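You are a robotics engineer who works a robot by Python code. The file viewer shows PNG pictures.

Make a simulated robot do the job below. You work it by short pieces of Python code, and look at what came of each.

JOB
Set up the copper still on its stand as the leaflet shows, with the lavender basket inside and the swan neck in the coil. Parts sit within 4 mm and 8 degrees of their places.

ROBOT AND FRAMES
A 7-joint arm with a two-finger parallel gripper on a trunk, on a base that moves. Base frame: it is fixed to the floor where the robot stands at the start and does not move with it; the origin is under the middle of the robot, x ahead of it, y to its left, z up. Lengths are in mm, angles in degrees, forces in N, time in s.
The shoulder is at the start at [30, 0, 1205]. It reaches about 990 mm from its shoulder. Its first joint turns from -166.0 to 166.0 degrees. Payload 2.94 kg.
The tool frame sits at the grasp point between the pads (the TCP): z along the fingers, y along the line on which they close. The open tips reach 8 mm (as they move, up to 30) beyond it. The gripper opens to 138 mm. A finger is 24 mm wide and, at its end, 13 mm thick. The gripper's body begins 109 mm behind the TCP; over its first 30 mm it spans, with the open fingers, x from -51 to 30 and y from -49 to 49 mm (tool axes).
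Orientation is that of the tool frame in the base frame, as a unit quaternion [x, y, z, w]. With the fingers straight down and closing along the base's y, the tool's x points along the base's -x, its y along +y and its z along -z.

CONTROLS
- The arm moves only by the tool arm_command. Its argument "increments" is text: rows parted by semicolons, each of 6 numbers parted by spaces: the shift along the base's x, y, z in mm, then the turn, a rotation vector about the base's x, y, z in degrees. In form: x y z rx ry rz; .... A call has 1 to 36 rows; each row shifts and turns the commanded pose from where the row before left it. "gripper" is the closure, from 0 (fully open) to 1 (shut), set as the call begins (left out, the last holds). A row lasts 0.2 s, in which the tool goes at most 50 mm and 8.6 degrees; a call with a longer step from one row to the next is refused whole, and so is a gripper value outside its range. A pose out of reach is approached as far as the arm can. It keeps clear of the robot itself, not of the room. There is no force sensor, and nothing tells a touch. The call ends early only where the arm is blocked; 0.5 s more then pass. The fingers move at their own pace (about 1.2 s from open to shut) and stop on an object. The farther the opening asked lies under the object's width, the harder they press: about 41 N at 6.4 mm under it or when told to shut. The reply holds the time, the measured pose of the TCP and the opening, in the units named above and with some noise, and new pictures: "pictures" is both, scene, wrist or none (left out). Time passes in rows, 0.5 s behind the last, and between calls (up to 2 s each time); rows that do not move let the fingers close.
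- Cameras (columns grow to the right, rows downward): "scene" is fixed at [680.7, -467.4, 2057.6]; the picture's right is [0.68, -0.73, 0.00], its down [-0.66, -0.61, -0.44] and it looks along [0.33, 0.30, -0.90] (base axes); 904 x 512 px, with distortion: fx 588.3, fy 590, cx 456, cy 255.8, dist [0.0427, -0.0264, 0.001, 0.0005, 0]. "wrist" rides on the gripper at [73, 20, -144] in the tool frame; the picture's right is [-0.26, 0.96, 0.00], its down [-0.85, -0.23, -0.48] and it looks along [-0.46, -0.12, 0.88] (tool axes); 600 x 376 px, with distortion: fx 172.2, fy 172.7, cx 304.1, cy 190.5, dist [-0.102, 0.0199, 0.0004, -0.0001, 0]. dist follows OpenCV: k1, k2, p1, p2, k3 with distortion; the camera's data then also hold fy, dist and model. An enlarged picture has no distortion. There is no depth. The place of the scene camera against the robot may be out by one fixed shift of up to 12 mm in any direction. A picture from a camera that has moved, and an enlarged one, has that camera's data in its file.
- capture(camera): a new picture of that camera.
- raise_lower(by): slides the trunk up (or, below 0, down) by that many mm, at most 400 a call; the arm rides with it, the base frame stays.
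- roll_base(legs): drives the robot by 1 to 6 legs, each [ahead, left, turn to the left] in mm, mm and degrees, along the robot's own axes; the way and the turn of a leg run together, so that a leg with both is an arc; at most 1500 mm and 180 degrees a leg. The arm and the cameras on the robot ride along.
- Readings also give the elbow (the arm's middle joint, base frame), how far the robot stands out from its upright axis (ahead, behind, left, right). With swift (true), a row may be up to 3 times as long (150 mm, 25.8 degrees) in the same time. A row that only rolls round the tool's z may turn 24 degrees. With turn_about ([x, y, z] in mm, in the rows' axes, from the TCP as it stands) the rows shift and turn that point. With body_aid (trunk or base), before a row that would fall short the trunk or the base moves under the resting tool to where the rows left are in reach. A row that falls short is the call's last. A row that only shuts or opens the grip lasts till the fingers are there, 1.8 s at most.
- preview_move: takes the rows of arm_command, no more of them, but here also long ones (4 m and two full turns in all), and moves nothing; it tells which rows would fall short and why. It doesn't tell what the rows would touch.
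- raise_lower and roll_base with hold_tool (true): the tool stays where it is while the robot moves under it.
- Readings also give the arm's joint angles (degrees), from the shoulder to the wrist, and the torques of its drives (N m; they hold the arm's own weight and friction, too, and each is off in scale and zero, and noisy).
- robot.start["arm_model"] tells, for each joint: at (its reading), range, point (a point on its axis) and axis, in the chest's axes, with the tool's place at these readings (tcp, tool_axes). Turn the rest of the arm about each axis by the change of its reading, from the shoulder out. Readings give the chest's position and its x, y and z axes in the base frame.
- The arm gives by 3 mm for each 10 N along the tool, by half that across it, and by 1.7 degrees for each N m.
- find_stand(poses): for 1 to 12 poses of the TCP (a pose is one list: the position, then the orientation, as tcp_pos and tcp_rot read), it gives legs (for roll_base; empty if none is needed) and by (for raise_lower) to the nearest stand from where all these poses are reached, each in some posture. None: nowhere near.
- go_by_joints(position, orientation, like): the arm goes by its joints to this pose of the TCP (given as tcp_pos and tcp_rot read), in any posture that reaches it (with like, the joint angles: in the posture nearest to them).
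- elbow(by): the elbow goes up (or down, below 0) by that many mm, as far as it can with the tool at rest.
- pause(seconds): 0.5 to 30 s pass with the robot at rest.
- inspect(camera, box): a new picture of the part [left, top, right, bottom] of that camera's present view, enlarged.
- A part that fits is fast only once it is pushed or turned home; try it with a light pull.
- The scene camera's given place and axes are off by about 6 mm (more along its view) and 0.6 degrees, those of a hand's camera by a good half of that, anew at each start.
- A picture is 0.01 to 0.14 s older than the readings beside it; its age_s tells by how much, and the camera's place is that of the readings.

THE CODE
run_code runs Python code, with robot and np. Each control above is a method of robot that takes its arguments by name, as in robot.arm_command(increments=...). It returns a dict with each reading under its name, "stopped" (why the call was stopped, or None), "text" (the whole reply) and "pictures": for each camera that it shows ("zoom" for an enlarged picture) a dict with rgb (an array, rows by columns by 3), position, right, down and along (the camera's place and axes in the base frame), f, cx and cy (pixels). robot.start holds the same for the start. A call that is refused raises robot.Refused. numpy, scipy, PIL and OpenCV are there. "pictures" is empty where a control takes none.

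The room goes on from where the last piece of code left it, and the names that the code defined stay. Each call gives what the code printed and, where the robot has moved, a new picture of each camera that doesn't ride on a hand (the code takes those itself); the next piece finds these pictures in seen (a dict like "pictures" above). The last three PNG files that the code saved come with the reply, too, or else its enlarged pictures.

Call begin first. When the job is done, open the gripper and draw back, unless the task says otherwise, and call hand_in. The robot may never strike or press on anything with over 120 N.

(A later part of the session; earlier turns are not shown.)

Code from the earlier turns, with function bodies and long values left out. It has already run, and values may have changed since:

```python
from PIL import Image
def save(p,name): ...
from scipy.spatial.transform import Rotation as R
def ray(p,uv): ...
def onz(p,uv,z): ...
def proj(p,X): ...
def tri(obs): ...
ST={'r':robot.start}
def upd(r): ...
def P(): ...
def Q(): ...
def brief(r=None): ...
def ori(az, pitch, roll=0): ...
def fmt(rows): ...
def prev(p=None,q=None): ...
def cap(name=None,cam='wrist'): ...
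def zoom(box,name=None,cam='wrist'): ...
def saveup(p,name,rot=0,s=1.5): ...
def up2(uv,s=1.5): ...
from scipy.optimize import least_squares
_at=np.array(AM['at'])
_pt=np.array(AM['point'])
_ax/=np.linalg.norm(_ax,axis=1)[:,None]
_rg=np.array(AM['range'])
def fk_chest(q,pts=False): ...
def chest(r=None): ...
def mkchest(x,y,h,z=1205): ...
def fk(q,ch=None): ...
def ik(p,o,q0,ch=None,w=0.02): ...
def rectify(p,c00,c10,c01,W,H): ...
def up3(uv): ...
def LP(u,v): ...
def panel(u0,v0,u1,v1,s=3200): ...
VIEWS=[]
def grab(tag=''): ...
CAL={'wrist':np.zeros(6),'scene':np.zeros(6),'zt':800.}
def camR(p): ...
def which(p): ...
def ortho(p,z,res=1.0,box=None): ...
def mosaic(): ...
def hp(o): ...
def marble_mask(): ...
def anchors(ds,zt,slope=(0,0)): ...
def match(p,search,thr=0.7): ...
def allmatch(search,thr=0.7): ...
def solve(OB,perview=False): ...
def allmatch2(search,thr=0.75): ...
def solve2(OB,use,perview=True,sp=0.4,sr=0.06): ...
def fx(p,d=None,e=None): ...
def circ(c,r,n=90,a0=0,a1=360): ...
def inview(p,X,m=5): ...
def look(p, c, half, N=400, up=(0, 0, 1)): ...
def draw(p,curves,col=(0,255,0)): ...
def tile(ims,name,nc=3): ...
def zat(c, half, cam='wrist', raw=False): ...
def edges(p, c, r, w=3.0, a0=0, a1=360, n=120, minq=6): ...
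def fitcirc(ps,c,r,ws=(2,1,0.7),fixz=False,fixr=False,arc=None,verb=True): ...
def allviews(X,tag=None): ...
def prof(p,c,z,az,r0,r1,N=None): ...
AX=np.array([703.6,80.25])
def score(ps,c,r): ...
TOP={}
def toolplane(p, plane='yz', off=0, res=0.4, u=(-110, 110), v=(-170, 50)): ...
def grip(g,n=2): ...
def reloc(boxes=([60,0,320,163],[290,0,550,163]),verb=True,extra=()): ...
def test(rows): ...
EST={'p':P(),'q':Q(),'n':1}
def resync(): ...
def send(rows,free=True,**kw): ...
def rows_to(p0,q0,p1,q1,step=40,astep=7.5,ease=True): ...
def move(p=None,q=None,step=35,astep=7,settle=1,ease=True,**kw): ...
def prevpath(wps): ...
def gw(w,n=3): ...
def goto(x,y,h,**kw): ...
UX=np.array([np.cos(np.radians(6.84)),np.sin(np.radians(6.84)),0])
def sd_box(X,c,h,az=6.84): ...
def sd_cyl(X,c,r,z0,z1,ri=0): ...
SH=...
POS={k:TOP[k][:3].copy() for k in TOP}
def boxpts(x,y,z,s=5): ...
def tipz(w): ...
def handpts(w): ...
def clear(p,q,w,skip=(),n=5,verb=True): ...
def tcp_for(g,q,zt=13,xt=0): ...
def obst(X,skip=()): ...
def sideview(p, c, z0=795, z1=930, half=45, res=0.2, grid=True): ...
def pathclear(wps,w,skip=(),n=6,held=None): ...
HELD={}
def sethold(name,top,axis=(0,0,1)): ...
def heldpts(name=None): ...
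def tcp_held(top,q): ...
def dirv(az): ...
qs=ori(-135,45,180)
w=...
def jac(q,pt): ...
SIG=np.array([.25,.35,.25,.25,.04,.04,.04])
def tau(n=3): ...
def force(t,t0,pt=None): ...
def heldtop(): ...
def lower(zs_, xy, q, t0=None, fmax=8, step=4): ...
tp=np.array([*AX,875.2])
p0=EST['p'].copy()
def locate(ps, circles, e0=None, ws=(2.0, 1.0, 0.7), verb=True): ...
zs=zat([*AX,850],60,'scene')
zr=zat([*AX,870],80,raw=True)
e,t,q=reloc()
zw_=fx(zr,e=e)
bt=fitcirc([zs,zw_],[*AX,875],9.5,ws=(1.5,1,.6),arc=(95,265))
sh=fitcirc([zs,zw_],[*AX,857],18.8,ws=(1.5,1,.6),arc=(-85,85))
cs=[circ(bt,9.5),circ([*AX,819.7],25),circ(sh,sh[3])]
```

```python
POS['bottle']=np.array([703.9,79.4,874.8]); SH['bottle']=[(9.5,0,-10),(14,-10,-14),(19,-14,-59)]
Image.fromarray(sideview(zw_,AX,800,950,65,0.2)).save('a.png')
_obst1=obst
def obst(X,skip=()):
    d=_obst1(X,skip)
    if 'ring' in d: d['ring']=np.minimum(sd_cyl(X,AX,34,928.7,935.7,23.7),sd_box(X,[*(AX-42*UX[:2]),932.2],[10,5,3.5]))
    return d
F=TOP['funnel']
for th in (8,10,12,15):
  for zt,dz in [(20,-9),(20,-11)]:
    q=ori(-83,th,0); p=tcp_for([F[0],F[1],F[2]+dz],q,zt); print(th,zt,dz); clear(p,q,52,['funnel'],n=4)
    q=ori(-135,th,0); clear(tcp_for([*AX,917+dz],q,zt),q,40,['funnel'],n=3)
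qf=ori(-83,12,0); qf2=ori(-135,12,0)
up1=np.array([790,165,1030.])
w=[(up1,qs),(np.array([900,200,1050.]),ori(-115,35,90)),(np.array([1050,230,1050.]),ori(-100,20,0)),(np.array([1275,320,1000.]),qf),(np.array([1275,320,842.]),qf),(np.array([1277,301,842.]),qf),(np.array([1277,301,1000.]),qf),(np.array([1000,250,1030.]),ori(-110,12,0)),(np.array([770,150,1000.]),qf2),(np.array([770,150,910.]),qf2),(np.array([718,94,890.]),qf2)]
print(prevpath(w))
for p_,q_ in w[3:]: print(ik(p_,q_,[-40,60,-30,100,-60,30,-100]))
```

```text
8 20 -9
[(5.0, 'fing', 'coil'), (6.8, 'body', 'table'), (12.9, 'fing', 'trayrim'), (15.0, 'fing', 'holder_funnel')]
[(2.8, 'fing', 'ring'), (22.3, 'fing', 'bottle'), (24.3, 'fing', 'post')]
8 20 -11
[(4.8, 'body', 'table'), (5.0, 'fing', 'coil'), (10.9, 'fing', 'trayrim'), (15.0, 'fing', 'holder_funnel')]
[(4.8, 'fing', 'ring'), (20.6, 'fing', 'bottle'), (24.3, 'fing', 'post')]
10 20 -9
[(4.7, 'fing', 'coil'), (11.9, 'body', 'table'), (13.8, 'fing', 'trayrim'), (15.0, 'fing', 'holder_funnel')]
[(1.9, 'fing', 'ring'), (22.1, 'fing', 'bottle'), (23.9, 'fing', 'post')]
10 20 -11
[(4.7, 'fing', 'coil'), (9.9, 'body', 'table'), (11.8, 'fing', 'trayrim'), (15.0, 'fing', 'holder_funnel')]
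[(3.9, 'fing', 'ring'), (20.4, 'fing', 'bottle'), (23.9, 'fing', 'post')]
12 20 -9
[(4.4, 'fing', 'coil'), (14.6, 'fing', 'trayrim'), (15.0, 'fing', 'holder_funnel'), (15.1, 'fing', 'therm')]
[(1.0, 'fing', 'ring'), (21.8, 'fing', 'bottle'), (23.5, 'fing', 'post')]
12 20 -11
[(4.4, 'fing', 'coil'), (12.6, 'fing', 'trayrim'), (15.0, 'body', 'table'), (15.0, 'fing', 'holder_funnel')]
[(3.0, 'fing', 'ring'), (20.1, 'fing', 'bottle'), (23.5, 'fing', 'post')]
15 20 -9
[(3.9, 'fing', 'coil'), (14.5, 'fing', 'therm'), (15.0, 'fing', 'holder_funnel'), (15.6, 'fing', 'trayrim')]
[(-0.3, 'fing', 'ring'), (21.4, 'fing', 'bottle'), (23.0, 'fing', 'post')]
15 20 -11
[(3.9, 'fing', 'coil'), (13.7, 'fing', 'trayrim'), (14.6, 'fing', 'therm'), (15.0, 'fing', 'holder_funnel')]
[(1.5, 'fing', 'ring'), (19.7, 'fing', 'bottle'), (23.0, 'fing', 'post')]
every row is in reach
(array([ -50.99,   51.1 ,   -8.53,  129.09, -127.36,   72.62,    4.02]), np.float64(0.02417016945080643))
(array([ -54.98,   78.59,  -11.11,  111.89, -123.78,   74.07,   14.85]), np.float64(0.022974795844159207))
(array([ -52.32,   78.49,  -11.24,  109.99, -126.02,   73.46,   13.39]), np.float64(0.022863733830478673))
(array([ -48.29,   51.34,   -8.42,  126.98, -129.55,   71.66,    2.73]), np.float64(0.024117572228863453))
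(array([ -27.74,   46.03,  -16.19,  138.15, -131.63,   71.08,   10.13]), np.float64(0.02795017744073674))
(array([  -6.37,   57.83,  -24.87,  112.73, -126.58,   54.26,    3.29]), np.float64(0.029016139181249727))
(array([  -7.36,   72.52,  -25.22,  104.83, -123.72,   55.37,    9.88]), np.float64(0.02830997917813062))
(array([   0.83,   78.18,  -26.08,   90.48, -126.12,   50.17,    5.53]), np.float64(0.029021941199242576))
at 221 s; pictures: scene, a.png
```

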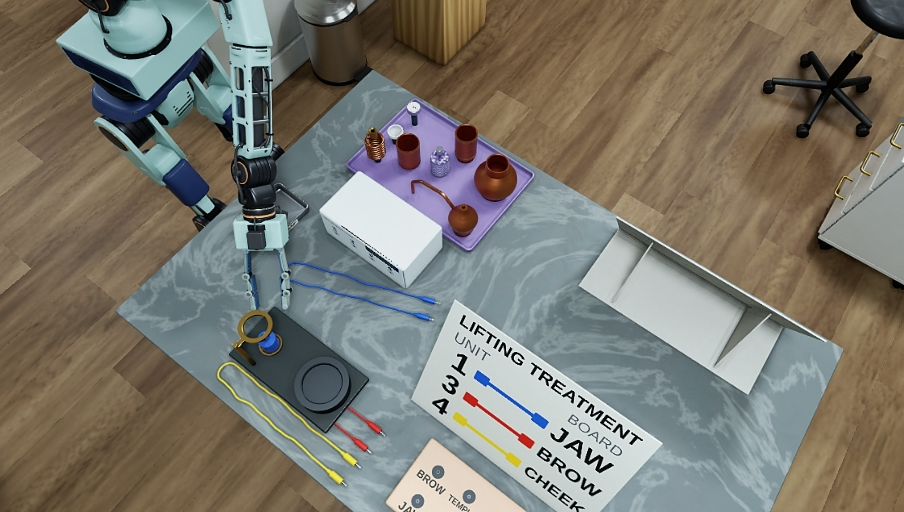

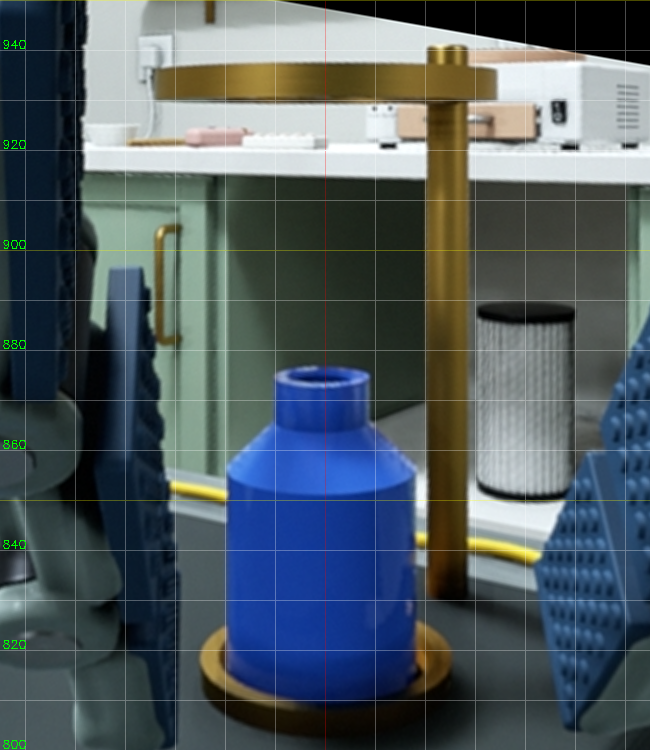

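```python
def obst(X,skip=()):
    d=_obst1(X,skip)
    if 'ring' in d: d['ring']=np.minimum(sd_cyl(X,AX,34,929.7,935.7,23.7),sd_box(X,[*(AX-42*UX[:2]),932.7],[10,5,3]))
    return d
for az in (-90,-95,-100):
    q=ori(az,11,0); p=tcp_for([F[0],F[1],F[2]-12],q,20); print(az); clear(p,q,50,['funnel'],n=5)
qf=ori(-95,11,0); pf_=tcp_for([F[0],F[1],F[2]-12],qf,20)
w=[(up1,qs),(np.array([900,200,1050.]),ori(-115,35,90)),(np.array([1050,230,1050.]),ori(-105,20,0)),(pf_-50*dirv(-95)+[0,0,170],qf),(pf_-50*dirv(-95)+[0,0,40],qf)]
pathclear(w,50); print(prevpath(w+[(pf_-50*dirv(-95),qf),(pf_,qf)]))
for p_,q_ in w[:4]: move(p_,q_); brief()
```

```text
-90
[(8.5, 'fing', 'coil'), (11.2, 'fing', 'trayrim'), (11.4, 'body', 'table'), (11.9, 'fing', 'therm'), (14.0, 'fing', 'holder_funnel')]
-95
[(9.4, 'fing', 'therm'), (10.2, 'fing', 'coil'), (10.9, 'fing', 'trayrim'), (11.4, 'body', 'table'), (14.0, 'fing', 'holder_funnel')]
-100
[(7.5, 'fing', 'therm'), (9.5, 'fing', 'coil'), (10.3, 'fing', 'trayrim'), (11.4, 'body', 'table'), (14.0, 'fing', 'holder_funnel')]
path [(27.3, 'fing', 'therm'), (32.6, 'fing', 'funnel'), (36.7, 'fing', 'coil'), (38.7, 'fing', 'holder_therm'), (45.9, 'fing', 'ring'), (53.7, 'fing', 'plate')]
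would fall short: row 14, 15, 16, 17 (row 14: joint 7 at its end (1 is at the shoulder); short by 41.0 mm and 2.0 degrees; another posture of the arm reaches the last pose; with body_aid the robot looks for a place from which the rows are in reach)
t 223.1 stop None tcp [789.3, 166.0, 1030.6] rot [0.853, 0.354, -0.353, 0.146] w 52.0 
  q [-18.7, 45.3, -49.2, 109.9, 1.1, 3.6, 48.3] base [951.2, 792.1, -75.0] chest z 1204.4 elbow [1088.9, 525.5, 1441.4] 
  tau [0.46, -16.2, -4.26, -7.22, -0.05, -0.83, -0.02]
t 227.2 stop None tcp [899.9, 198.2, 1047.8] rot [0.192, 0.866, -0.451, -0.099] w 52.0 
  q [-50.8, 64.2, -76.0, 129.7, -37.9, -29.3, 8.2] base [951.2, 792.1, -75.0] chest z 1205.2 elbow [1242.8, 599.5, 1354.9] 
  tau [0.14, -13.79, -6.08, -3.9, 0.52, 0.21, -0.08]
t 230.9 stop None tcp [1048.6, 229.5, 1049.7] rot [-0.5, 0.648, -0.349, -0.456] w 52.0 
  q [-81.5, 103.8, -83.8, 135.5, -33.6, -34.8, -45.6] base [951.2, 792.1, -75.0] chest z 1205.8 elbow [1308.1, 769.9, 1113.5] 
  tau [0.86, -11.35, -6.57, 1.32, 0.56, 0.87, -0.03]
STOPPED None | 8 (row 8: joint 7 at its end (1 is at the shoulder); short by 16.0 mm and 1.0 degrees)
joints allow a turn about the tool's z of: [340.0, 0.0]
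trunk travel left (down, up): [-425.0, 28.0]
robot x, y, heading: [951.2, 792.1, -75.0]
stands out: [565.0, 283.0, 417.0, 283.0]
chest position: [950.9, 794.0, 1205.8]
chest axes: [[0.2595, -0.9657, 0.0003], [0.9657, 0.2595, -0.0002], [0.0002, 0.0003, 1.0]]
Traceback (most recent call last):
  File "code49", line 11, in <module>
    for p_,q_ in w[:4]: move(p_,q_); brief()
                        ~~~~^^^^^^^
  File "code35", line 27, in move
    return send(rows_to(EST['p'],EST['q'],p,q,step,astep,ease)+[np.zeros(6)]*settle,**kw)
  File "code35", line 12, in send
    print('STOPPED',r['stopped'],'|',r['text'][-400:]); resync(); raise RuntimeError('stopped')
                                                                  ^^^^^^^^^^^^^^^^^^^^^^^^^^^^^
RuntimeError: stopped
at 235 s; pictures: scene
```

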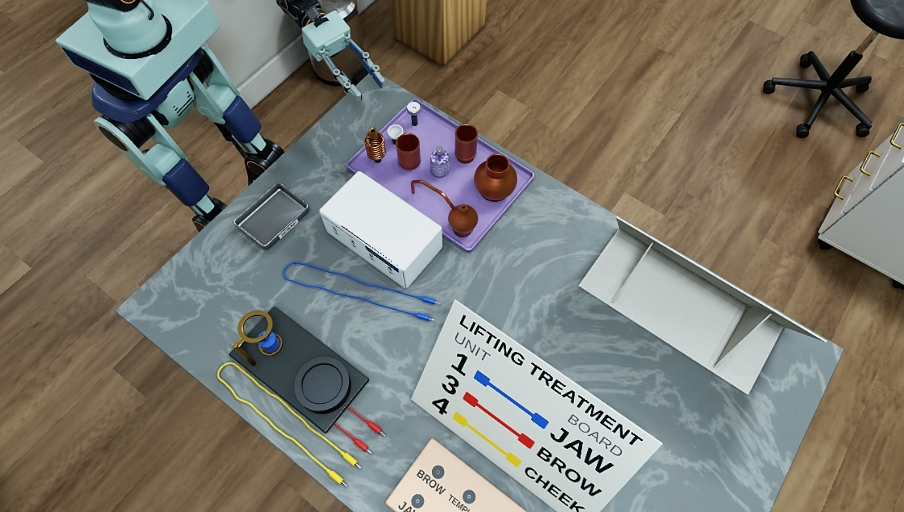

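```python
brief(); print(ST['r']['text'])
def ikall(p,q,ch=None,n=40,seed=0):
    rs=np.random.RandomState(seed);out=[]
    for i in range(n):
        q0=np.array([rs.uniform(-100,100),rs.uniform(0,90),rs.uniform(-70,70),rs.uniform(40,130),rs.uniform(-150,150),rs.uniform(-90,90),rs.uniform(-150,150)])
        s,e=ik(p,q,q0,ch,w=0.005)
        if e<0.5: out.append((np.minimum(s-_rg[:,0],_rg[:,1]-s).min(),s,fk(s,ch)[2][3]))
    return sorted(out,key=lambda x:-x[2][2])
for m,s,el in ikall(pf_-50*dirv(-95)+[0,0,170],qf,n=16): print(round(m),s,el)
```

```text
t 234.8 stop None tcp [1245.4, 333.2, 1013.6] rot [-0.517, 0.585, -0.415, -0.467] w 52.0 
  q [-100.0, 77.1, -58.3, 125.9, 90.8, -20.6, -173.4] base [951.2, 792.1, -75.0] chest z 1205.8 elbow [1292.2, 889.1, 1268.7] 
  tau [0.53, -14.31, -6.3, -0.35, -0.02, -1.4, -0.04]
time_s: 234.8
tcp_pos: [1245.4, 333.2, 1013.6]
tcp_rot: [-0.517, 0.585, -0.415, -0.467]
width: 52.0
joint angles: [-100.0, 77.1, -58.3, 125.9, 90.8, -20.6, -173.4]
joint torques: [0.53, -14.31, -6.3, -0.35, -0.02, -1.4, -0.04]
elbow: [1292.2, 889.1, 1268.7]
out of reach, approached as far as the arm can: row 8 (row 8: joint 7 at its end (1 is at the shoulder); short by 16.0 mm and 1.0 degrees)
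joints allow a turn about the tool's z of: [340.0, 0.0]
trunk travel left (down, up): [-425.0, 28.0]
robot x, y, heading: [951.2, 792.1, -75.0]
stands out: [565.0, 283.0, 417.0, 283.0]
chest position: [950.9, 794.0, 1205.8]
chest axes: [[0.2595, -0.9657, 0.0003], [0.9657, 0.2595, -0.0002], [0.0002, 0.0003, 1.0]]
26 [ -48.99   51.64    3.33  121.41 -107.62   79.26   -7.58] [1232.47  633.99 1402.43]
26 [ -48.66   51.66    3.69  121.41 -107.75   79.52   -7.66] [1231.84  632.57 1402.36]
0 [-47.36  51.73   5.08 121.4   71.75 -80.5  172.  ] [1229.34  627.06 1402.02]
1 [-45.2   51.92   7.43 121.4   70.9  -82.16 171.43] [1225.1   617.88 1401.15]
26 [ -58.97   51.93   -7.49  121.41 -103.9    71.53   -5.32] [1250.06  676.98 1401.08]
26 [ -43.29   52.15    9.51  121.41 -109.87   83.64   -9.08] [1221.26  609.79 1400.08]
26 [ -68.76   53.71  -18.13  121.4  -100.24   63.52   -3.47] [1265.18  721.1  1392.67]
14 [ -21.69   59.21   33.22  121.41 -120.81  101.4   -17.45] [1167.46  516.63 1365.5 ]
0 [  -8.24   69.79   48.6   121.4    47.1  -114.6   152.18] [1118.89  457.65 1308.95]
0 [  -7.87   70.19   49.05  121.4    46.63 -115.    151.76] [1117.29  456.07 1306.71]
0 [  -7.87   70.19   49.05  121.4    46.63 -115.    151.76] [1117.29  456.07 1306.71]
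0 [-104.62   81.49  -59.36  121.39  108.24  -19.67  172.  ] [1284.86  917.01 1241.74]
1 [-105.2    82.48  -60.11  121.4   109.96  -18.57  170.83] [1283.86  920.39 1235.94]
0 [ 73.94 -84.   118.79 121.4  -67.09  16.94 -11.25] [1282.22  925.22 1227.09]
at 235 s; pictures: none, as the robot has not moved
```

```python
ph=np.array([1250,250,1170.]); qh=ori(-95,15,40)
print(prevpath([(ph,qh)]))
move(ph,qh); brief()
pt_=np.array([1250,240,1170.]); qt=ori(-95,15,0)
s,e=ik(pt_,qt,[-49,40,0,115,-108,70,-8]); print(s,e)
try:
    r=upd(robot.go_by_joints(position=[float(x) for x in pt_],orientation=[float(x) for x in qt.as_quat()],like=[float(x) for x in s])); resync(); brief()
except robot.Refused as ex: print('refused',ex)
```

```text
every row is in reach
t 236.9 stop None tcp [1248.5, 246.3, 1172.5] rot [-0.303, 0.73, -0.543, -0.283] w 52.0 
  q [-91.7, 54.5, -72.9, 121.7, 73.9, -16.4, -148.4] base [951.2, 792.1, -75.0] chest z 1205.1 elbow [1254.1, 818.5, 1404.0] 
  tau [0.95, -13.02, -5.54, -5.42, -0.16, -1.51, -0.07]
[ -40.95   26.11   -6.74  120.66 -111.05   56.27  -30.77] 0.004823932407726267
t 242.2 stop None tcp [1249.9, 238.7, 1169.9] rot [-0.538, 0.585, -0.41, -0.448] w 52.0 
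  q [-40.4, 25.9, -6.2, 120.7, -111.0, 56.2, -31.2] base [951.2, 792.1, -75.0] chest z 1205.5 elbow [1111.8, 653.4, 1514.5] 
  tau [0.37, -16.21, -0.39, -7.41, -0.67, 1.27, -0.04]
at 242 s; pictures: scene
```

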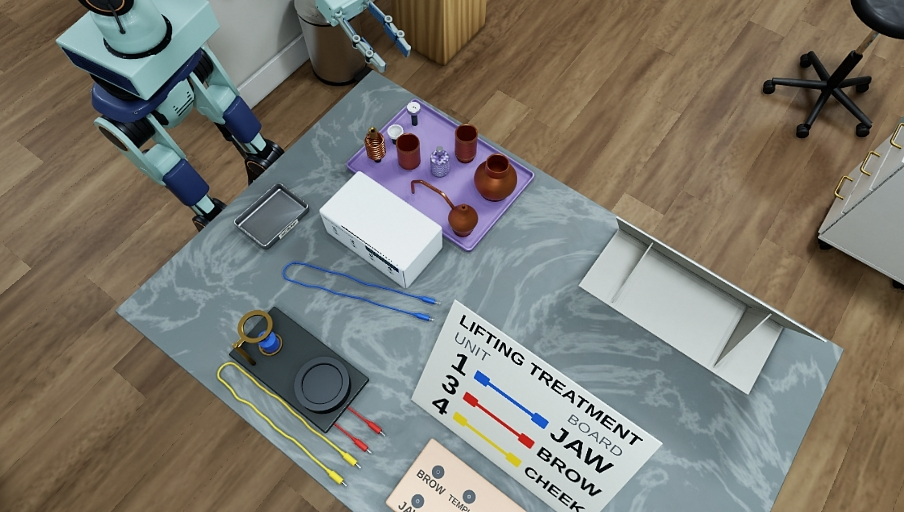

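```python
def run(wps,w=None,skip=(),held=None,minc=2,**kw):
    t=prevpath(wps)
    if not t.startswith('every'): raise RuntimeError(t)
    if w is not None:
        o=pathclear(wps,w,skip,held=held)
        if o[0][0]<minc: raise RuntimeError('too near')
    for p_,q_ in wps: move(p_,q_,**kw)
    brief()
d=dirv(-95)
gw(50)
run([(pf_-50*d+[0,0,170],qf),(pf_-55*d+[0,0,40],qf)],50,step=25)
run([(pf_-55*d+[0,0,8],qf)],50,step=10,settle=3)
Image.fromarray(np.asarray(cap()['rgb'])).resize((1050,658),Image.LANCZOS).save('b.png')
zr={k:zat([TOP[k][0],TOP[k][1],(TOP[k][2]+803)/2],(TOP[k][2]-803)/2+18,raw=True) for k in ['funnel','therm','coil','cup']}
e=locate(list(zr.values()),[(TOP[k][:3],TOP[k][3],(90,270)) for k in ['funnel','therm','cup']])
tile([draw(look(fx(zr[k],e=e),[TOP[k][0],TOP[k][1],(TOP[k][2]+803)/2],(TOP[k][2]-803)/2+15,500),[circ(TOP[k],TOP[k][3]),np.array([[*TOP[k][:2],802]])]) for k in zr],'a.png',2)
```

```text
path [(30.5, 'fing', 'therm'), (36.7, 'fing', 'funnel'), (40.9, 'fing', 'coil'), (42.0, 'fing', 'holder_therm'), (121.0, 'fing', 'cup'), (206.6, 'body', 'coil')]
t 248.0 stop None tcp [1286.7, 356.3, 877.7] rot [-0.52, 0.569, -0.43, -0.47] w 49.9 
  q [-53.1, 72.7, -0.1, 108.8, -107.1, 79.5, 1.6] base [951.2, 792.1, -75.0] chest z 1205.5 elbow [1286.0, 630.2, 1279.2] 
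  tau [0.87, -19.55, -1.16, -2.39, -0.06, 1.36, -0.11]
path [(14.7, 'fing', 'trayrim'), (19.4, 'body', 'table'), (24.7, 'fing', 'tray'), (28.6, 'fing', 'therm'), (32.2, 'fing', 'funnel'), (40.5, 'fing', 'holder_therm')]
t 249.8 stop None tcp [1287.3, 357.4, 846.7] rot [-0.521, 0.568, -0.431, -0.469] w 49.9 
  q [-53.3, 77.6, -0.2, 104.7, -107.1, 79.5, 2.4] base [951.2, 792.1, -75.0] chest z 1205.5 elbow [1292.1, 631.6, 1251.0] 
  tau [0.72, -20.05, -0.92, -2.05, 0.01, 1.42, -0.1]
locate [ 0.77  3.77 -5.91 -1.06 -0.04 -0.08] med 0.12 492
at 250 s; pictures: scene, b.png, a.png
```

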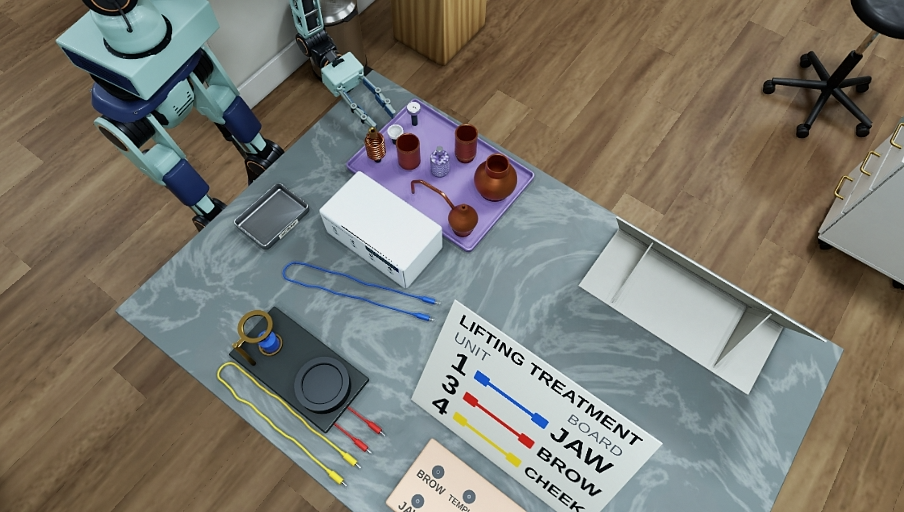

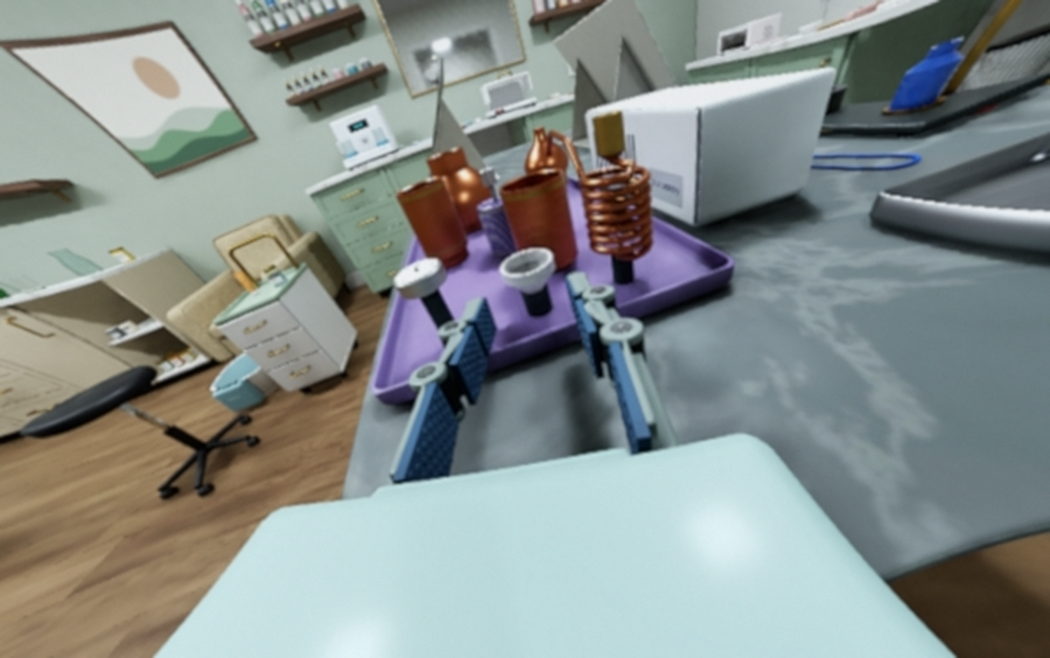

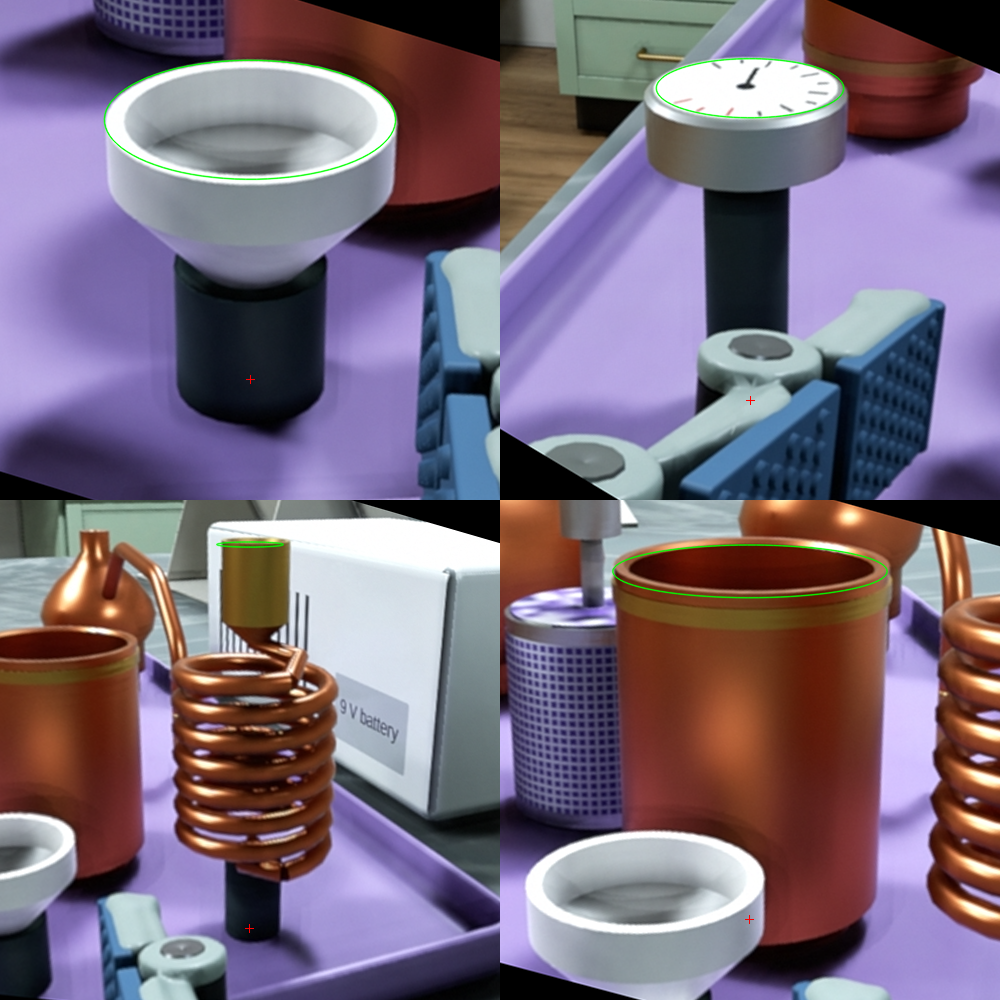

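```python
def rob(r,s=0.25): return np.sign(r)*s*np.sqrt(np.log1p((r/s)**2))
def locate(ps,circles,e0=None,ws=(2.0,1.0,0.7),verb=True,sr=0.1):
    e=np.zeros(6) if e0 is None else e0.copy()
    for w_ in ws:
        D=[]
        for p in ps:
            pf=fx(p,e=e)
            for c,r_,arc in circles:
                az=np.degrees(np.arctan2(pf['position'][1]-c[1],pf['position'][0]-c[0]));a0,a1=(0,360) if arc is None else (az+arc[0],az+arc[1])
                t,pt,Nn,sc=edges(pf,c,r_,w_,a0,a1,n=60)
                if len(t)>5: t=np.radians(t);D.append((p,np.stack([c[0]+r_*np.cos(t),c[1]+r_*np.sin(t),np.full(len(t),c[2])],1),pt,Nn,sc))
        def f(e): return np.concatenate([0.35*rob(((proj(fx(p,e=e),X)-pt)*Nn).sum(1)/sc) for p,X,pt,Nn,sc in D]+[e[:3]/1.2*.25,e[3:]/sr*.25])
        s=least_squares(f,e);e=s.x
    if verb: print('locate',e,'med',(np.median(np.abs(s.fun))/.35).round(2),len(s.fun))
    return e
e=locate(list(zr.values()),[(TOP[k][:3],TOP[k][3],(90,270)) for k in ['funnel','therm','cup']])
def fingerlines(w,p=None,q=None):
    p=P() if p is None else p; q=q or Q(); t=tipz(w); out=[]
    for s in (1,-1):
        out.append(q.apply(np.array([[-12,s*(w/2+1),t-33],[-12,s*(w/2+1),t],[12,s*(w/2+1),t],[12,s*(w/2+1),t-33],[-12,s*(w/2+1),t-33]]))+p)
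        for x in (-14,14): out.append(q.apply(np.array([[x,s*(w/2+14.3),t-37.5]]))+p)
    return out
zs=zat(P()+Q().apply([0,0,0]),70,'scene'); zf=zat(P(),70)
print(locate([zr['funnel']],[(TOP['funnel'][:3],TOP['funnel'][3],(90,270))]))
tile([draw(look(zs,P(),60,600),fingerlines(50)),draw(look(zf,P(),60,600),fingerlines(50))]+[draw(look(fx(zr[k]),[TOP[k][0],TOP[k][1],(TOP[k][2]+803)/2],(TOP[k][2]-803)/2+15,600),[circ(TOP[k],TOP[k][3]),np.array([[*TOP[k][:2],802]])]) for k in ['funnel','coil']],'a.png',2)
```

```text
locate [ 0.3   1.27 -0.57 -0.01  0.01  0.01] med 0.16 254
locate [ 0.58  0.91 -1.81  0.06 -0.01  0.01] med 0.03 66
[ 0.58  0.91 -1.81  0.06 -0.01  0.01]
at 250 s; pictures: a.png
```

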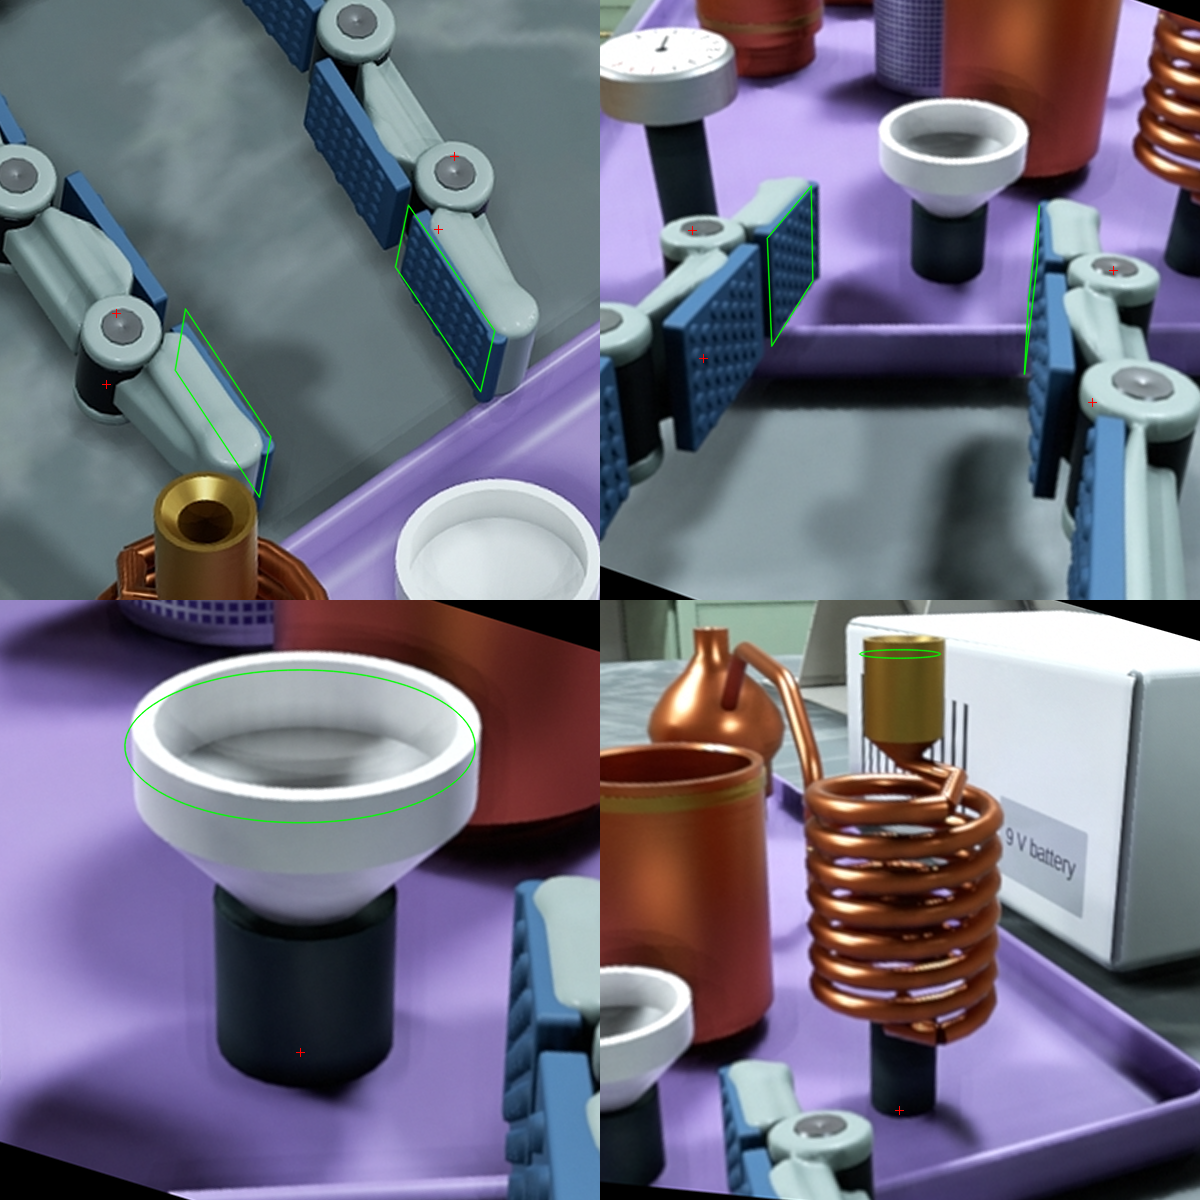

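```python
run([(pf_-55*d+[0,0,60],qf),(pf_-55*d+[0,0,170],qf)],50,step=25)
def grab(tag=''):
    v={'tag':tag,'tcp':P(),'q':Q(),'base':ST['r']['robot x, y, heading'],'j':ST['r']['joint angles'],'full':cap(),'z':[]}
    for b in [[60,90,300,240],[300,90,540,240],[190,60,410,198]]:
        v['z'].append(zoom(b))
    VIEWS.append(v); return v
for p_,q_ in [([1100,280,1030],ori(-110,15,0)),([850,230,1030],ori(-130,15,0)),([700,250,1010],ori(-140,12,0)),([640,240,990],ori(-135,25,0)),([760,180,1010],ori(-135,12,0)),([780,150,1030],ori(-120,30,0))]:
    run([(np.array(p_,float),q_)],50,settle=3); grab('C')
Image.fromarray(np.asarray(VIEWS[-3]['full']['rgb'])).resize((1050,658),Image.LANCZOS).save('b.png')
OB=allmatch2(8); print([sum(o[0]==k for o in OB) for k in range(len(VIEWS))])
```

```text
path [(23.6, 'fing', 'trayrim'), (28.2, 'body', 'table'), (28.7, 'fing', 'therm'), (32.0, 'fing', 'funnel'), (41.0, 'fing', 'coil'), (42.3, 'fing', 'holder_therm')]
t 252.9 stop None tcp [1285.9, 357.3, 1007.0] rot [-0.522, 0.569, -0.43, -0.468] w 49.9 
  q [-52.8, 51.3, 0.2, 122.1, -105.7, 77.2, -6.5] base [951.2, 792.1, -75.0] chest z 1205.2 elbow [1238.1, 651.8, 1401.9] 
  tau [0.33, -17.62, -0.81, -3.74, -0.14, 1.51, -0.08]
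path [(77.8, 'fing', 'coil'), (107.1, 'fing', 'box'), (125.6, 'fing', 'cup'), (132.3, 'fing', 'therm'), (137.4, 'body', 'coil'), (147.0, 'fing', 'holder_therm')]
t 255.1 stop None tcp [1099.6, 279.8, 1028.8] rot [-0.456, 0.649, -0.35, -0.498] w 49.9 
  q [-37.8, 43.4, -9.0, 132.8, -113.2, 67.7, -1.5] base [951.2, 792.1, -75.0] chest z 1205.2 elbow [1172.8, 595.0, 1443.1] 
  tau [0.52, -15.48, -1.24, -3.92, -0.04, 1.45, -0.1]
path [(104.2, 'fing', 'box'), (120.5, 'fing', 'coil'), (137.2, 'body', 'coil'), (144.9, 'body', 'box'), (167.1, 'fing', 'ring'), (174.9, 'fing', 'cup')]
t 258.0 stop None tcp [850.3, 229.6, 1028.9] rot [-0.332, 0.719, -0.257, -0.553] w 49.9 
  q [-16.2, 46.1, -22.0, 131.2, -125.6, 59.6, 5.5] base [951.2, 792.1, -75.0] chest z 1205.2 elbow [1090.6, 516.1, 1432.9] 
  tau [0.54, -15.64, -2.1, -3.88, 0.15, 1.41, -0.12]
path [(105.6, 'fing', 'ring'), (142.7, 'fing', 'post'), (144.9, 'body', 'box'), (145.8, 'fing', 'box'), (161.6, 'body', 'scrap'), (163.9, 'fing', 'bottle')]
t 260.0 stop None tcp [700.2, 249.9, 1010.3] rot [-0.266, 0.732, -0.215, -0.59] w 49.9 
  q [-2.0, 54.0, -27.4, 128.0, -134.9, 60.6, 14.7] base [951.2, 792.1, -75.0] chest z 1205.2 elbow [1035.5, 463.4, 1391.3] 
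  tau [0.56, -17.3, -3.22, -3.21, 0.31, 1.32, -0.11]
path [(98.2, 'fing', 'ring'), (119.5, 'fing', 'post'), (150.7, 'fing', 'bottle'), (162.5, 'fing', 'plate'), (165.4, 'body', 'scrap')]
t 261.2 stop None tcp [639.6, 240.3, 989.3] rot [-0.323, 0.778, -0.206, -0.499] w 49.9 
  q [11.6, 49.1, -29.0, 124.6, -160.1, 47.2, 18.5] base [951.2, 792.1, -75.0] chest z 1205.2 elbow [959.4, 471.5, 1415.8] 
  tau [0.87, -17.73, -2.76, -4.7, 0.18, 1.33, -0.04]
path [(65.5, 'fing', 'ring'), (108.3, 'fing', 'post'), (129.1, 'fing', 'bottle'), (133.8, 'body', 'box'), (162.0, 'fing', 'plate'), (162.4, 'body', 'scrap')]
t 263.0 stop None tcp [761.0, 181.6, 1009.8] rot [-0.298, 0.719, -0.239, -0.581] w 49.9 
  q [-7.6, 55.7, -26.8, 119.2, -130.0, 55.9, 8.1] base [951.2, 792.1, -75.0] chest z 1205.9 elbow [1066.3, 469.5, 1383.1] 
  tau [0.8, -18.03, -2.99, -4.04, 0.05, 1.45, -0.05]
path [(77.0, 'fing', 'ring'), (125.5, 'fing', 'post'), (140.8, 'fing', 'bottle'), (142.0, 'body', 'box')]
t 264.9 stop None tcp [779.0, 149.7, 1031.0] rot [-0.432, 0.751, -0.248, -0.434] w 49.9 
  q [1.8, 39.8, -25.3, 119.6, -158.4, 32.4, 7.4] base [951.2, 792.1, -75.0] chest z 1205.9 elbow [1001.6, 513.9, 1463.9] 
  tau [0.72, -17.44, -2.04, -6.53, 0.01, 1.34, -0.03]
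[227, 198, 230, 266, 131, 116, 185, 264, 173, 262, 190, 139, 215, 227, 272, 161, 234, 102, 33, 39, 49, 111]
at 265 s; pictures: scene, b.png
```

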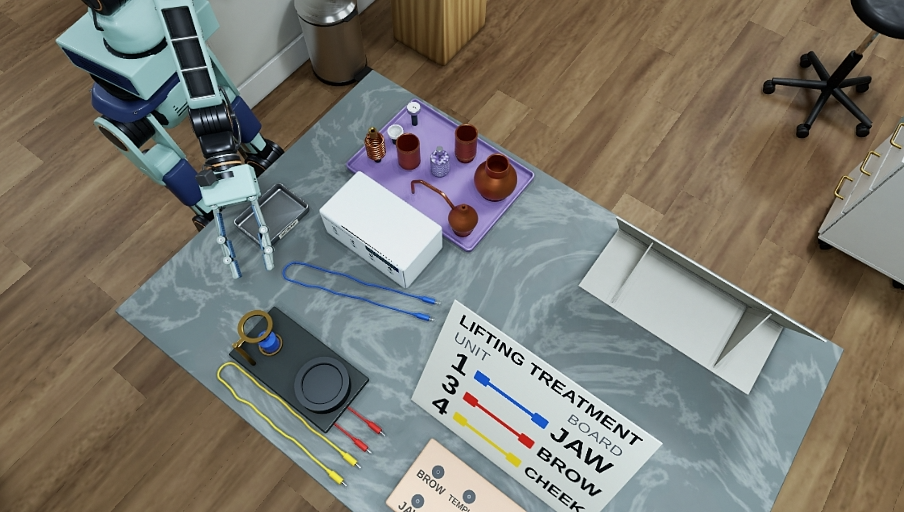

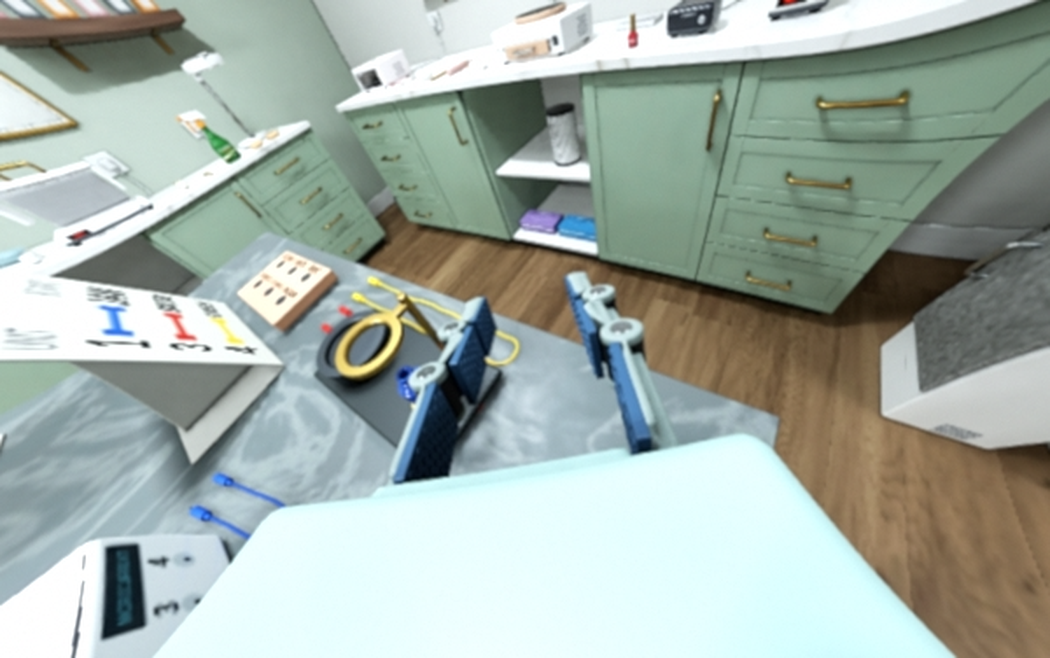

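```python
def solve3(OB,sp=0.6,sr=0.07):
    vi=np.array([o[0] for o in OB]);ai=np.array([o[1] for o in OB]);D=np.array([o[2] for o in OB]);Wt=np.array([o[3] for o in OB])
    Ms_=np.array([camR(v['full']) for v in VIEWS]);Ps=np.array([v['full']['position'] for v in VIEWS]);n=len(VIEWS);A=anchors(CAL['scene'],CAL['zt'])[ai]
    def f(x):
        M=Ms_@R.from_rotvec(np.radians(x[3:6])).as_matrix(); Pp=Ps+Ms_@x[:3]+x[6:9]
        e=x[9:].reshape(n,6); Pp=Pp+e[:,:3]; M=R.from_rotvec(np.radians(e[:,3:])).as_matrix()@M
        v=np.einsum('nij,nj->ni',M[vi],D); X=Pp[vi]+v*((CAL['zt']-Pp[vi,2])/v[:,2])[:,None]
        return np.r_[rob(((X-A)[:,:2]*Wt[:,None]).ravel(),0.5),(e[:,:3]/sp).ravel()*.4,(e[:,3:]/sr).ravel()*.4]
    s=least_squares(f,np.r_[CAL['wrist'],np.zeros(3+6*n)],x_scale='jac')
    print('med',np.median(np.abs(s.fun)),'w',s.x[:6],'bias',s.x[6:9]); print(s.x[9:].reshape(n,6)); return s
s3=solve3(OB)
```

```text
med 0.13758301947426452 w [ 2.06  2.68 -2.02  0.03  0.   -0.16] bias [-0.03 -0.33 -1.05]
[[-1.07  0.79 -0.08 -0.06 -0.05 -0.03]
 [-0.04 -0.3   0.69  0.02  0.04  0.  ]
 [ 0.43  0.07 -0.12 -0.03  0.07 -0.04]
 [-0.25  0.46  0.55 -0.02 -0.01  0.11]
 [-0.38 -0.16  0.8  -0.06  0.05 -0.01]
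 [-0.24  0.07  0.03 -0.07 -0.02  0.01]
 [ 0.14 -0.19  0.67  0.    0.06  0.01]
 [ 0.63  0.01  0.49 -0.02 -0.04  0.04]
 [ 0.48  1.02 -0.19  0.02  0.03 -0.02]
 [-0.35  0.74 -0.3   0.04  0.01 -0.08]
 [ 0.15 -0.77  0.3   0.14 -0.03  0.01]
 [ 0.45 -0.55 -0.27  0.01 -0.01 -0.11]
 [ 1.02  0.8   0.08 -0.05  0.01  0.08]
 [ 0.86  0.57  0.56  0.09 -0.07  0.02]
 [-0.79 -0.31 -0.37  0.02  0.05  0.01]
 [-0.55  0.25 -0.76 -0.07  0.07  0.08]
 [-0.84 -0.73 -0.62  0.    0.01 -0.16]
 [-0.07  0.45  0.03  0.09  0.01 -0.08]
 [-0.15 -0.31 -0.65 -0.01 -0.02 -0.07]
 [ 0.03  0.25 -0.3   0.04  0.02 -0.04]
 [ 0.49 -0.99 -0.78 -0.01 -0.07 -0.05]
 [ 0.02 -1.17  0.23 -0.1   0.01 -0.09]]
at 265 s; pictures: none, as the robot has not moved
```

```python
CAL['wrist']=s3.x[:6].copy(); BIAS=s3.x[6:9].copy()
def P(): return np.array(ST['r']['tcp_pos'],float)+BIAS
EST['p']=EST['p']+BIAS
def fx(p,d=None,e=None):
    if p.get('fixed'): return p
    wh=which(p); d=CAL[wh] if d is None else d
    M=camR(p); M2=M@R.from_rotvec(np.radians(d[3:6])).as_matrix()
    q=dict(p); q['position']=np.array(p['position'])+M@d[:3]+(BIAS if wh=='wrist' else 0)
    if e is not None: q['position']=q['position']+e[:3]; M2=R.from_rotvec(np.radians(e[3:])).as_matrix()@M2
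    if 'dist' in p: q['cx']=p['cx']-0.4;q['cy']=p['cy']-0.45
    q['right'],q['down'],q['along']=M2.T; q['fixed']=True
    return q
run([(np.array([1050,260,1030.]),ori(-110,14,0)),(pf_-55*d+[0,0,170],qf),(pf_-55*d+[0,0,40],qf)],50,step=30)
run([(pf_-55*d+[0,0,6],qf),(pf_-25*d+[0,0,3],qf)],50,step=10,settle=3)
def fcheck():
    zr=zat([F[0],F[1],830],40,raw=True)
    e=locate([zr],[(F[:3],20.1,None)],ws=(3,1.5,0.8,0.6))
    print('EST',EST['p'],'read',P(),'true',P()+e[:3],'funnel top in tool',Q().inv().apply(F[:3]-P()-e[:3]))
    return zr,e
zr,e=fcheck()
zs=zat(F[:3]-15*d,60,'scene')
tile([draw(look(fx(zr,e=e),[F[0],F[1],830],36,600),[circ(F,20.1),circ(F[:3]-[0,0,10],20.1)]),draw(look(zs,F[:3]-15*d,55,600),fingerlines(50,P()+e[:3])+[circ(F,20.1)])],'a.png',2)
```

```text
path [(30.5, 'fing', 'therm'), (36.7, 'fing', 'funnel'), (40.9, 'fing', 'coil'), (42.0, 'fing', 'holder_therm'), (94.2, 'fing', 'ring'), (102.0, 'fing', 'box')]
t 272.2 stop None tcp [1285.8, 356.1, 877.2] rot [-0.521, 0.569, -0.431, -0.468] w 49.9 
  q [-52.0, 72.8, 1.1, 109.0, -108.0, 80.6, 1.6] base [951.2, 792.1, -75.0] chest z 1205.9 elbow [1284.2, 626.7, 1279.1] 
  tau [0.66, -20.08, -0.58, -2.41, -0.07, 1.35, -0.05]
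path [(8.3, 'fing', 'funnel'), (9.7, 'fing', 'trayrim'), (14.4, 'body', 'table'), (18.4, 'fing', 'therm'), (21.2, 'fing', 'tray'), (27.0, 'fing', 'table')]
t 276.0 stop None tcp [1282.3, 326.9, 841.7] rot [-0.521, 0.569, -0.431, -0.467] w 49.9 
  q [-50.2, 78.5, -1.4, 102.8, -110.5, 78.2, 1.9] base [951.2, 792.1, -75.0] chest z 1205.9 elbow [1285.8, 613.9, 1245.3] 
  tau [0.66, -20.2, -1.25, -2.44, -0.02, 1.44, -0.11]
locate [ 0.89  0.52 -0.6   0.02 -0.01  0.02] med 0.05 66
EST [1283.21  326.28  840.66] read [1282.27  326.57  840.65] true [1283.16  327.09  840.05] funnel top in tool [14.4  -0.2  43.52]
at 276 s; pictures: scene, a.png
```

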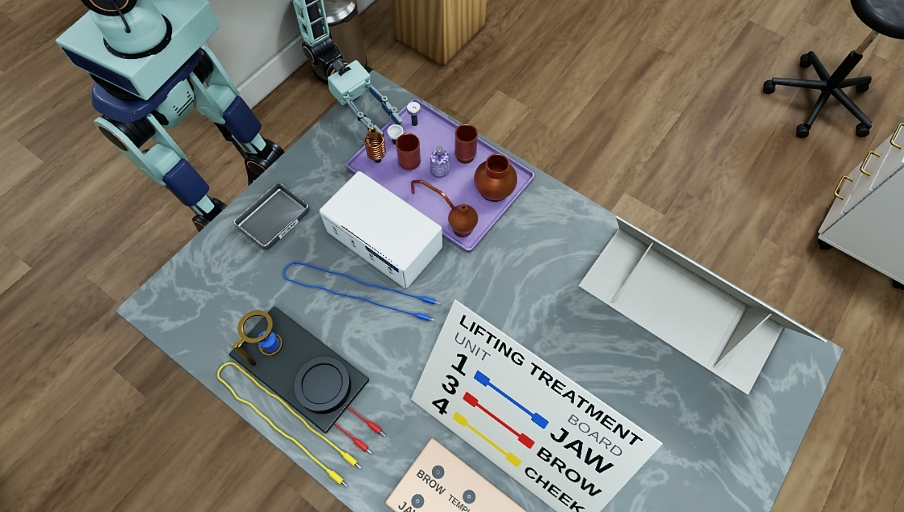

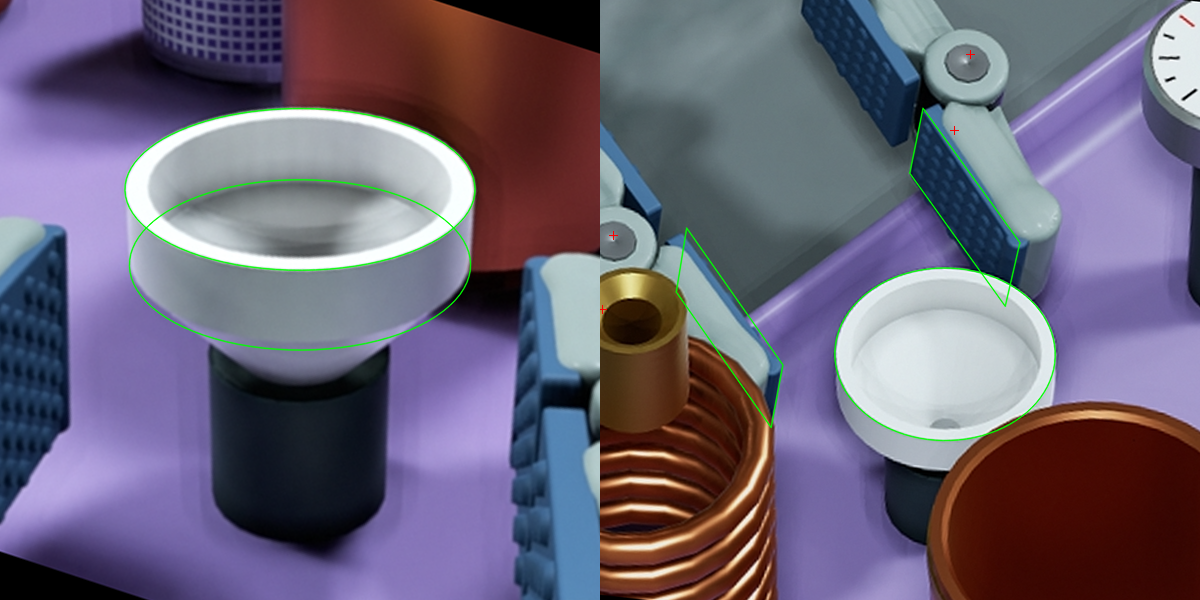

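```python
move(pf_+[0,0,0.7],qf,step=6,settle=3); zr,e=fcheck()
for i in range(4):
    tt=Q().inv().apply(F[:3]-P()-e[:3])
    if abs(tt[1])<0.9 and 10.6<tt[0]<13: break
    send([np.r_[0,0,2,0,0,0],np.r_[0,0,-2,0,0,0],np.zeros(6),np.zeros(6)]); zr,e=fcheck()
gw(43,2); t0=tau(); gw(35,4); brief(); print(force(tau(),t0))
zr,e=fcheck(); sethold('funnel',F[:3]-e[:3]); print(HELD)
p0=EST['p'].copy()
for dz in (4,10,20,35):
    move(p0+[0,0,dz],qf,step=5,ease=False,free=False); print(dz,force(tau(2),t0),ST['r']['width'])
zr=zat(heldtop()-[0,0,22],42)
Image.fromarray(draw(look(zr,heldtop()-[0,0,22],36,700),[circ(heldtop(),20.1),circ(heldtop()-[0,0,10],20.1),circ(heldtop()-[0,0,40],4)])).save('a.png')
```

```text
locate [-0.14 -0.15 -0.24  0.01  0.   -0.  ] med 0.04 66
EST [1281.08  301.12  838.35] read [1280.37  299.87  838.25] true [1280.22  299.72  838.  ] funnel top in tool [11.02 -0.83 16.19]
t 281.5 stop None tcp [1280.4, 300.2, 839.3] rot [-0.52, 0.567, -0.43, -0.472] w 39.2 
  q [-48.0, 79.2, -2.6, 100.2, -112.5, 76.8, 0.3] base [951.2, 792.1, -75.0] chest z 1205.6 elbow [1278.9, 601.5, 1238.3] 
  tau [0.75, -19.99, -1.35, -2.89, -0.04, 1.44, -0.09]
[ 0.05 -0.15 -0.02]
locate [ 0.09  0.11 -0.11  0.01 -0.    0.  ] med 0.04 66
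EST [1281.08  301.12  838.35] read [1280.37  299.87  838.25] true [1280.46  299.98  838.13] funnel top in tool [10.94 -0.62 16.49]
{'name': 'funnel', 'top': array([10.94, -0.62, 16.49]), 'ax': array([ 0.98,  0.  , -0.18])}
4 [ 0.06 -0.28 -0.08] 39.2
10 [ 0.12 -0.37 -0.03] 39.2
20 [ 0.16 -0.06  0.01] 39.2
35 [ 0.04 -0.31 -0.18] 39.2
at 288 s; pictures: scene, a.png
```

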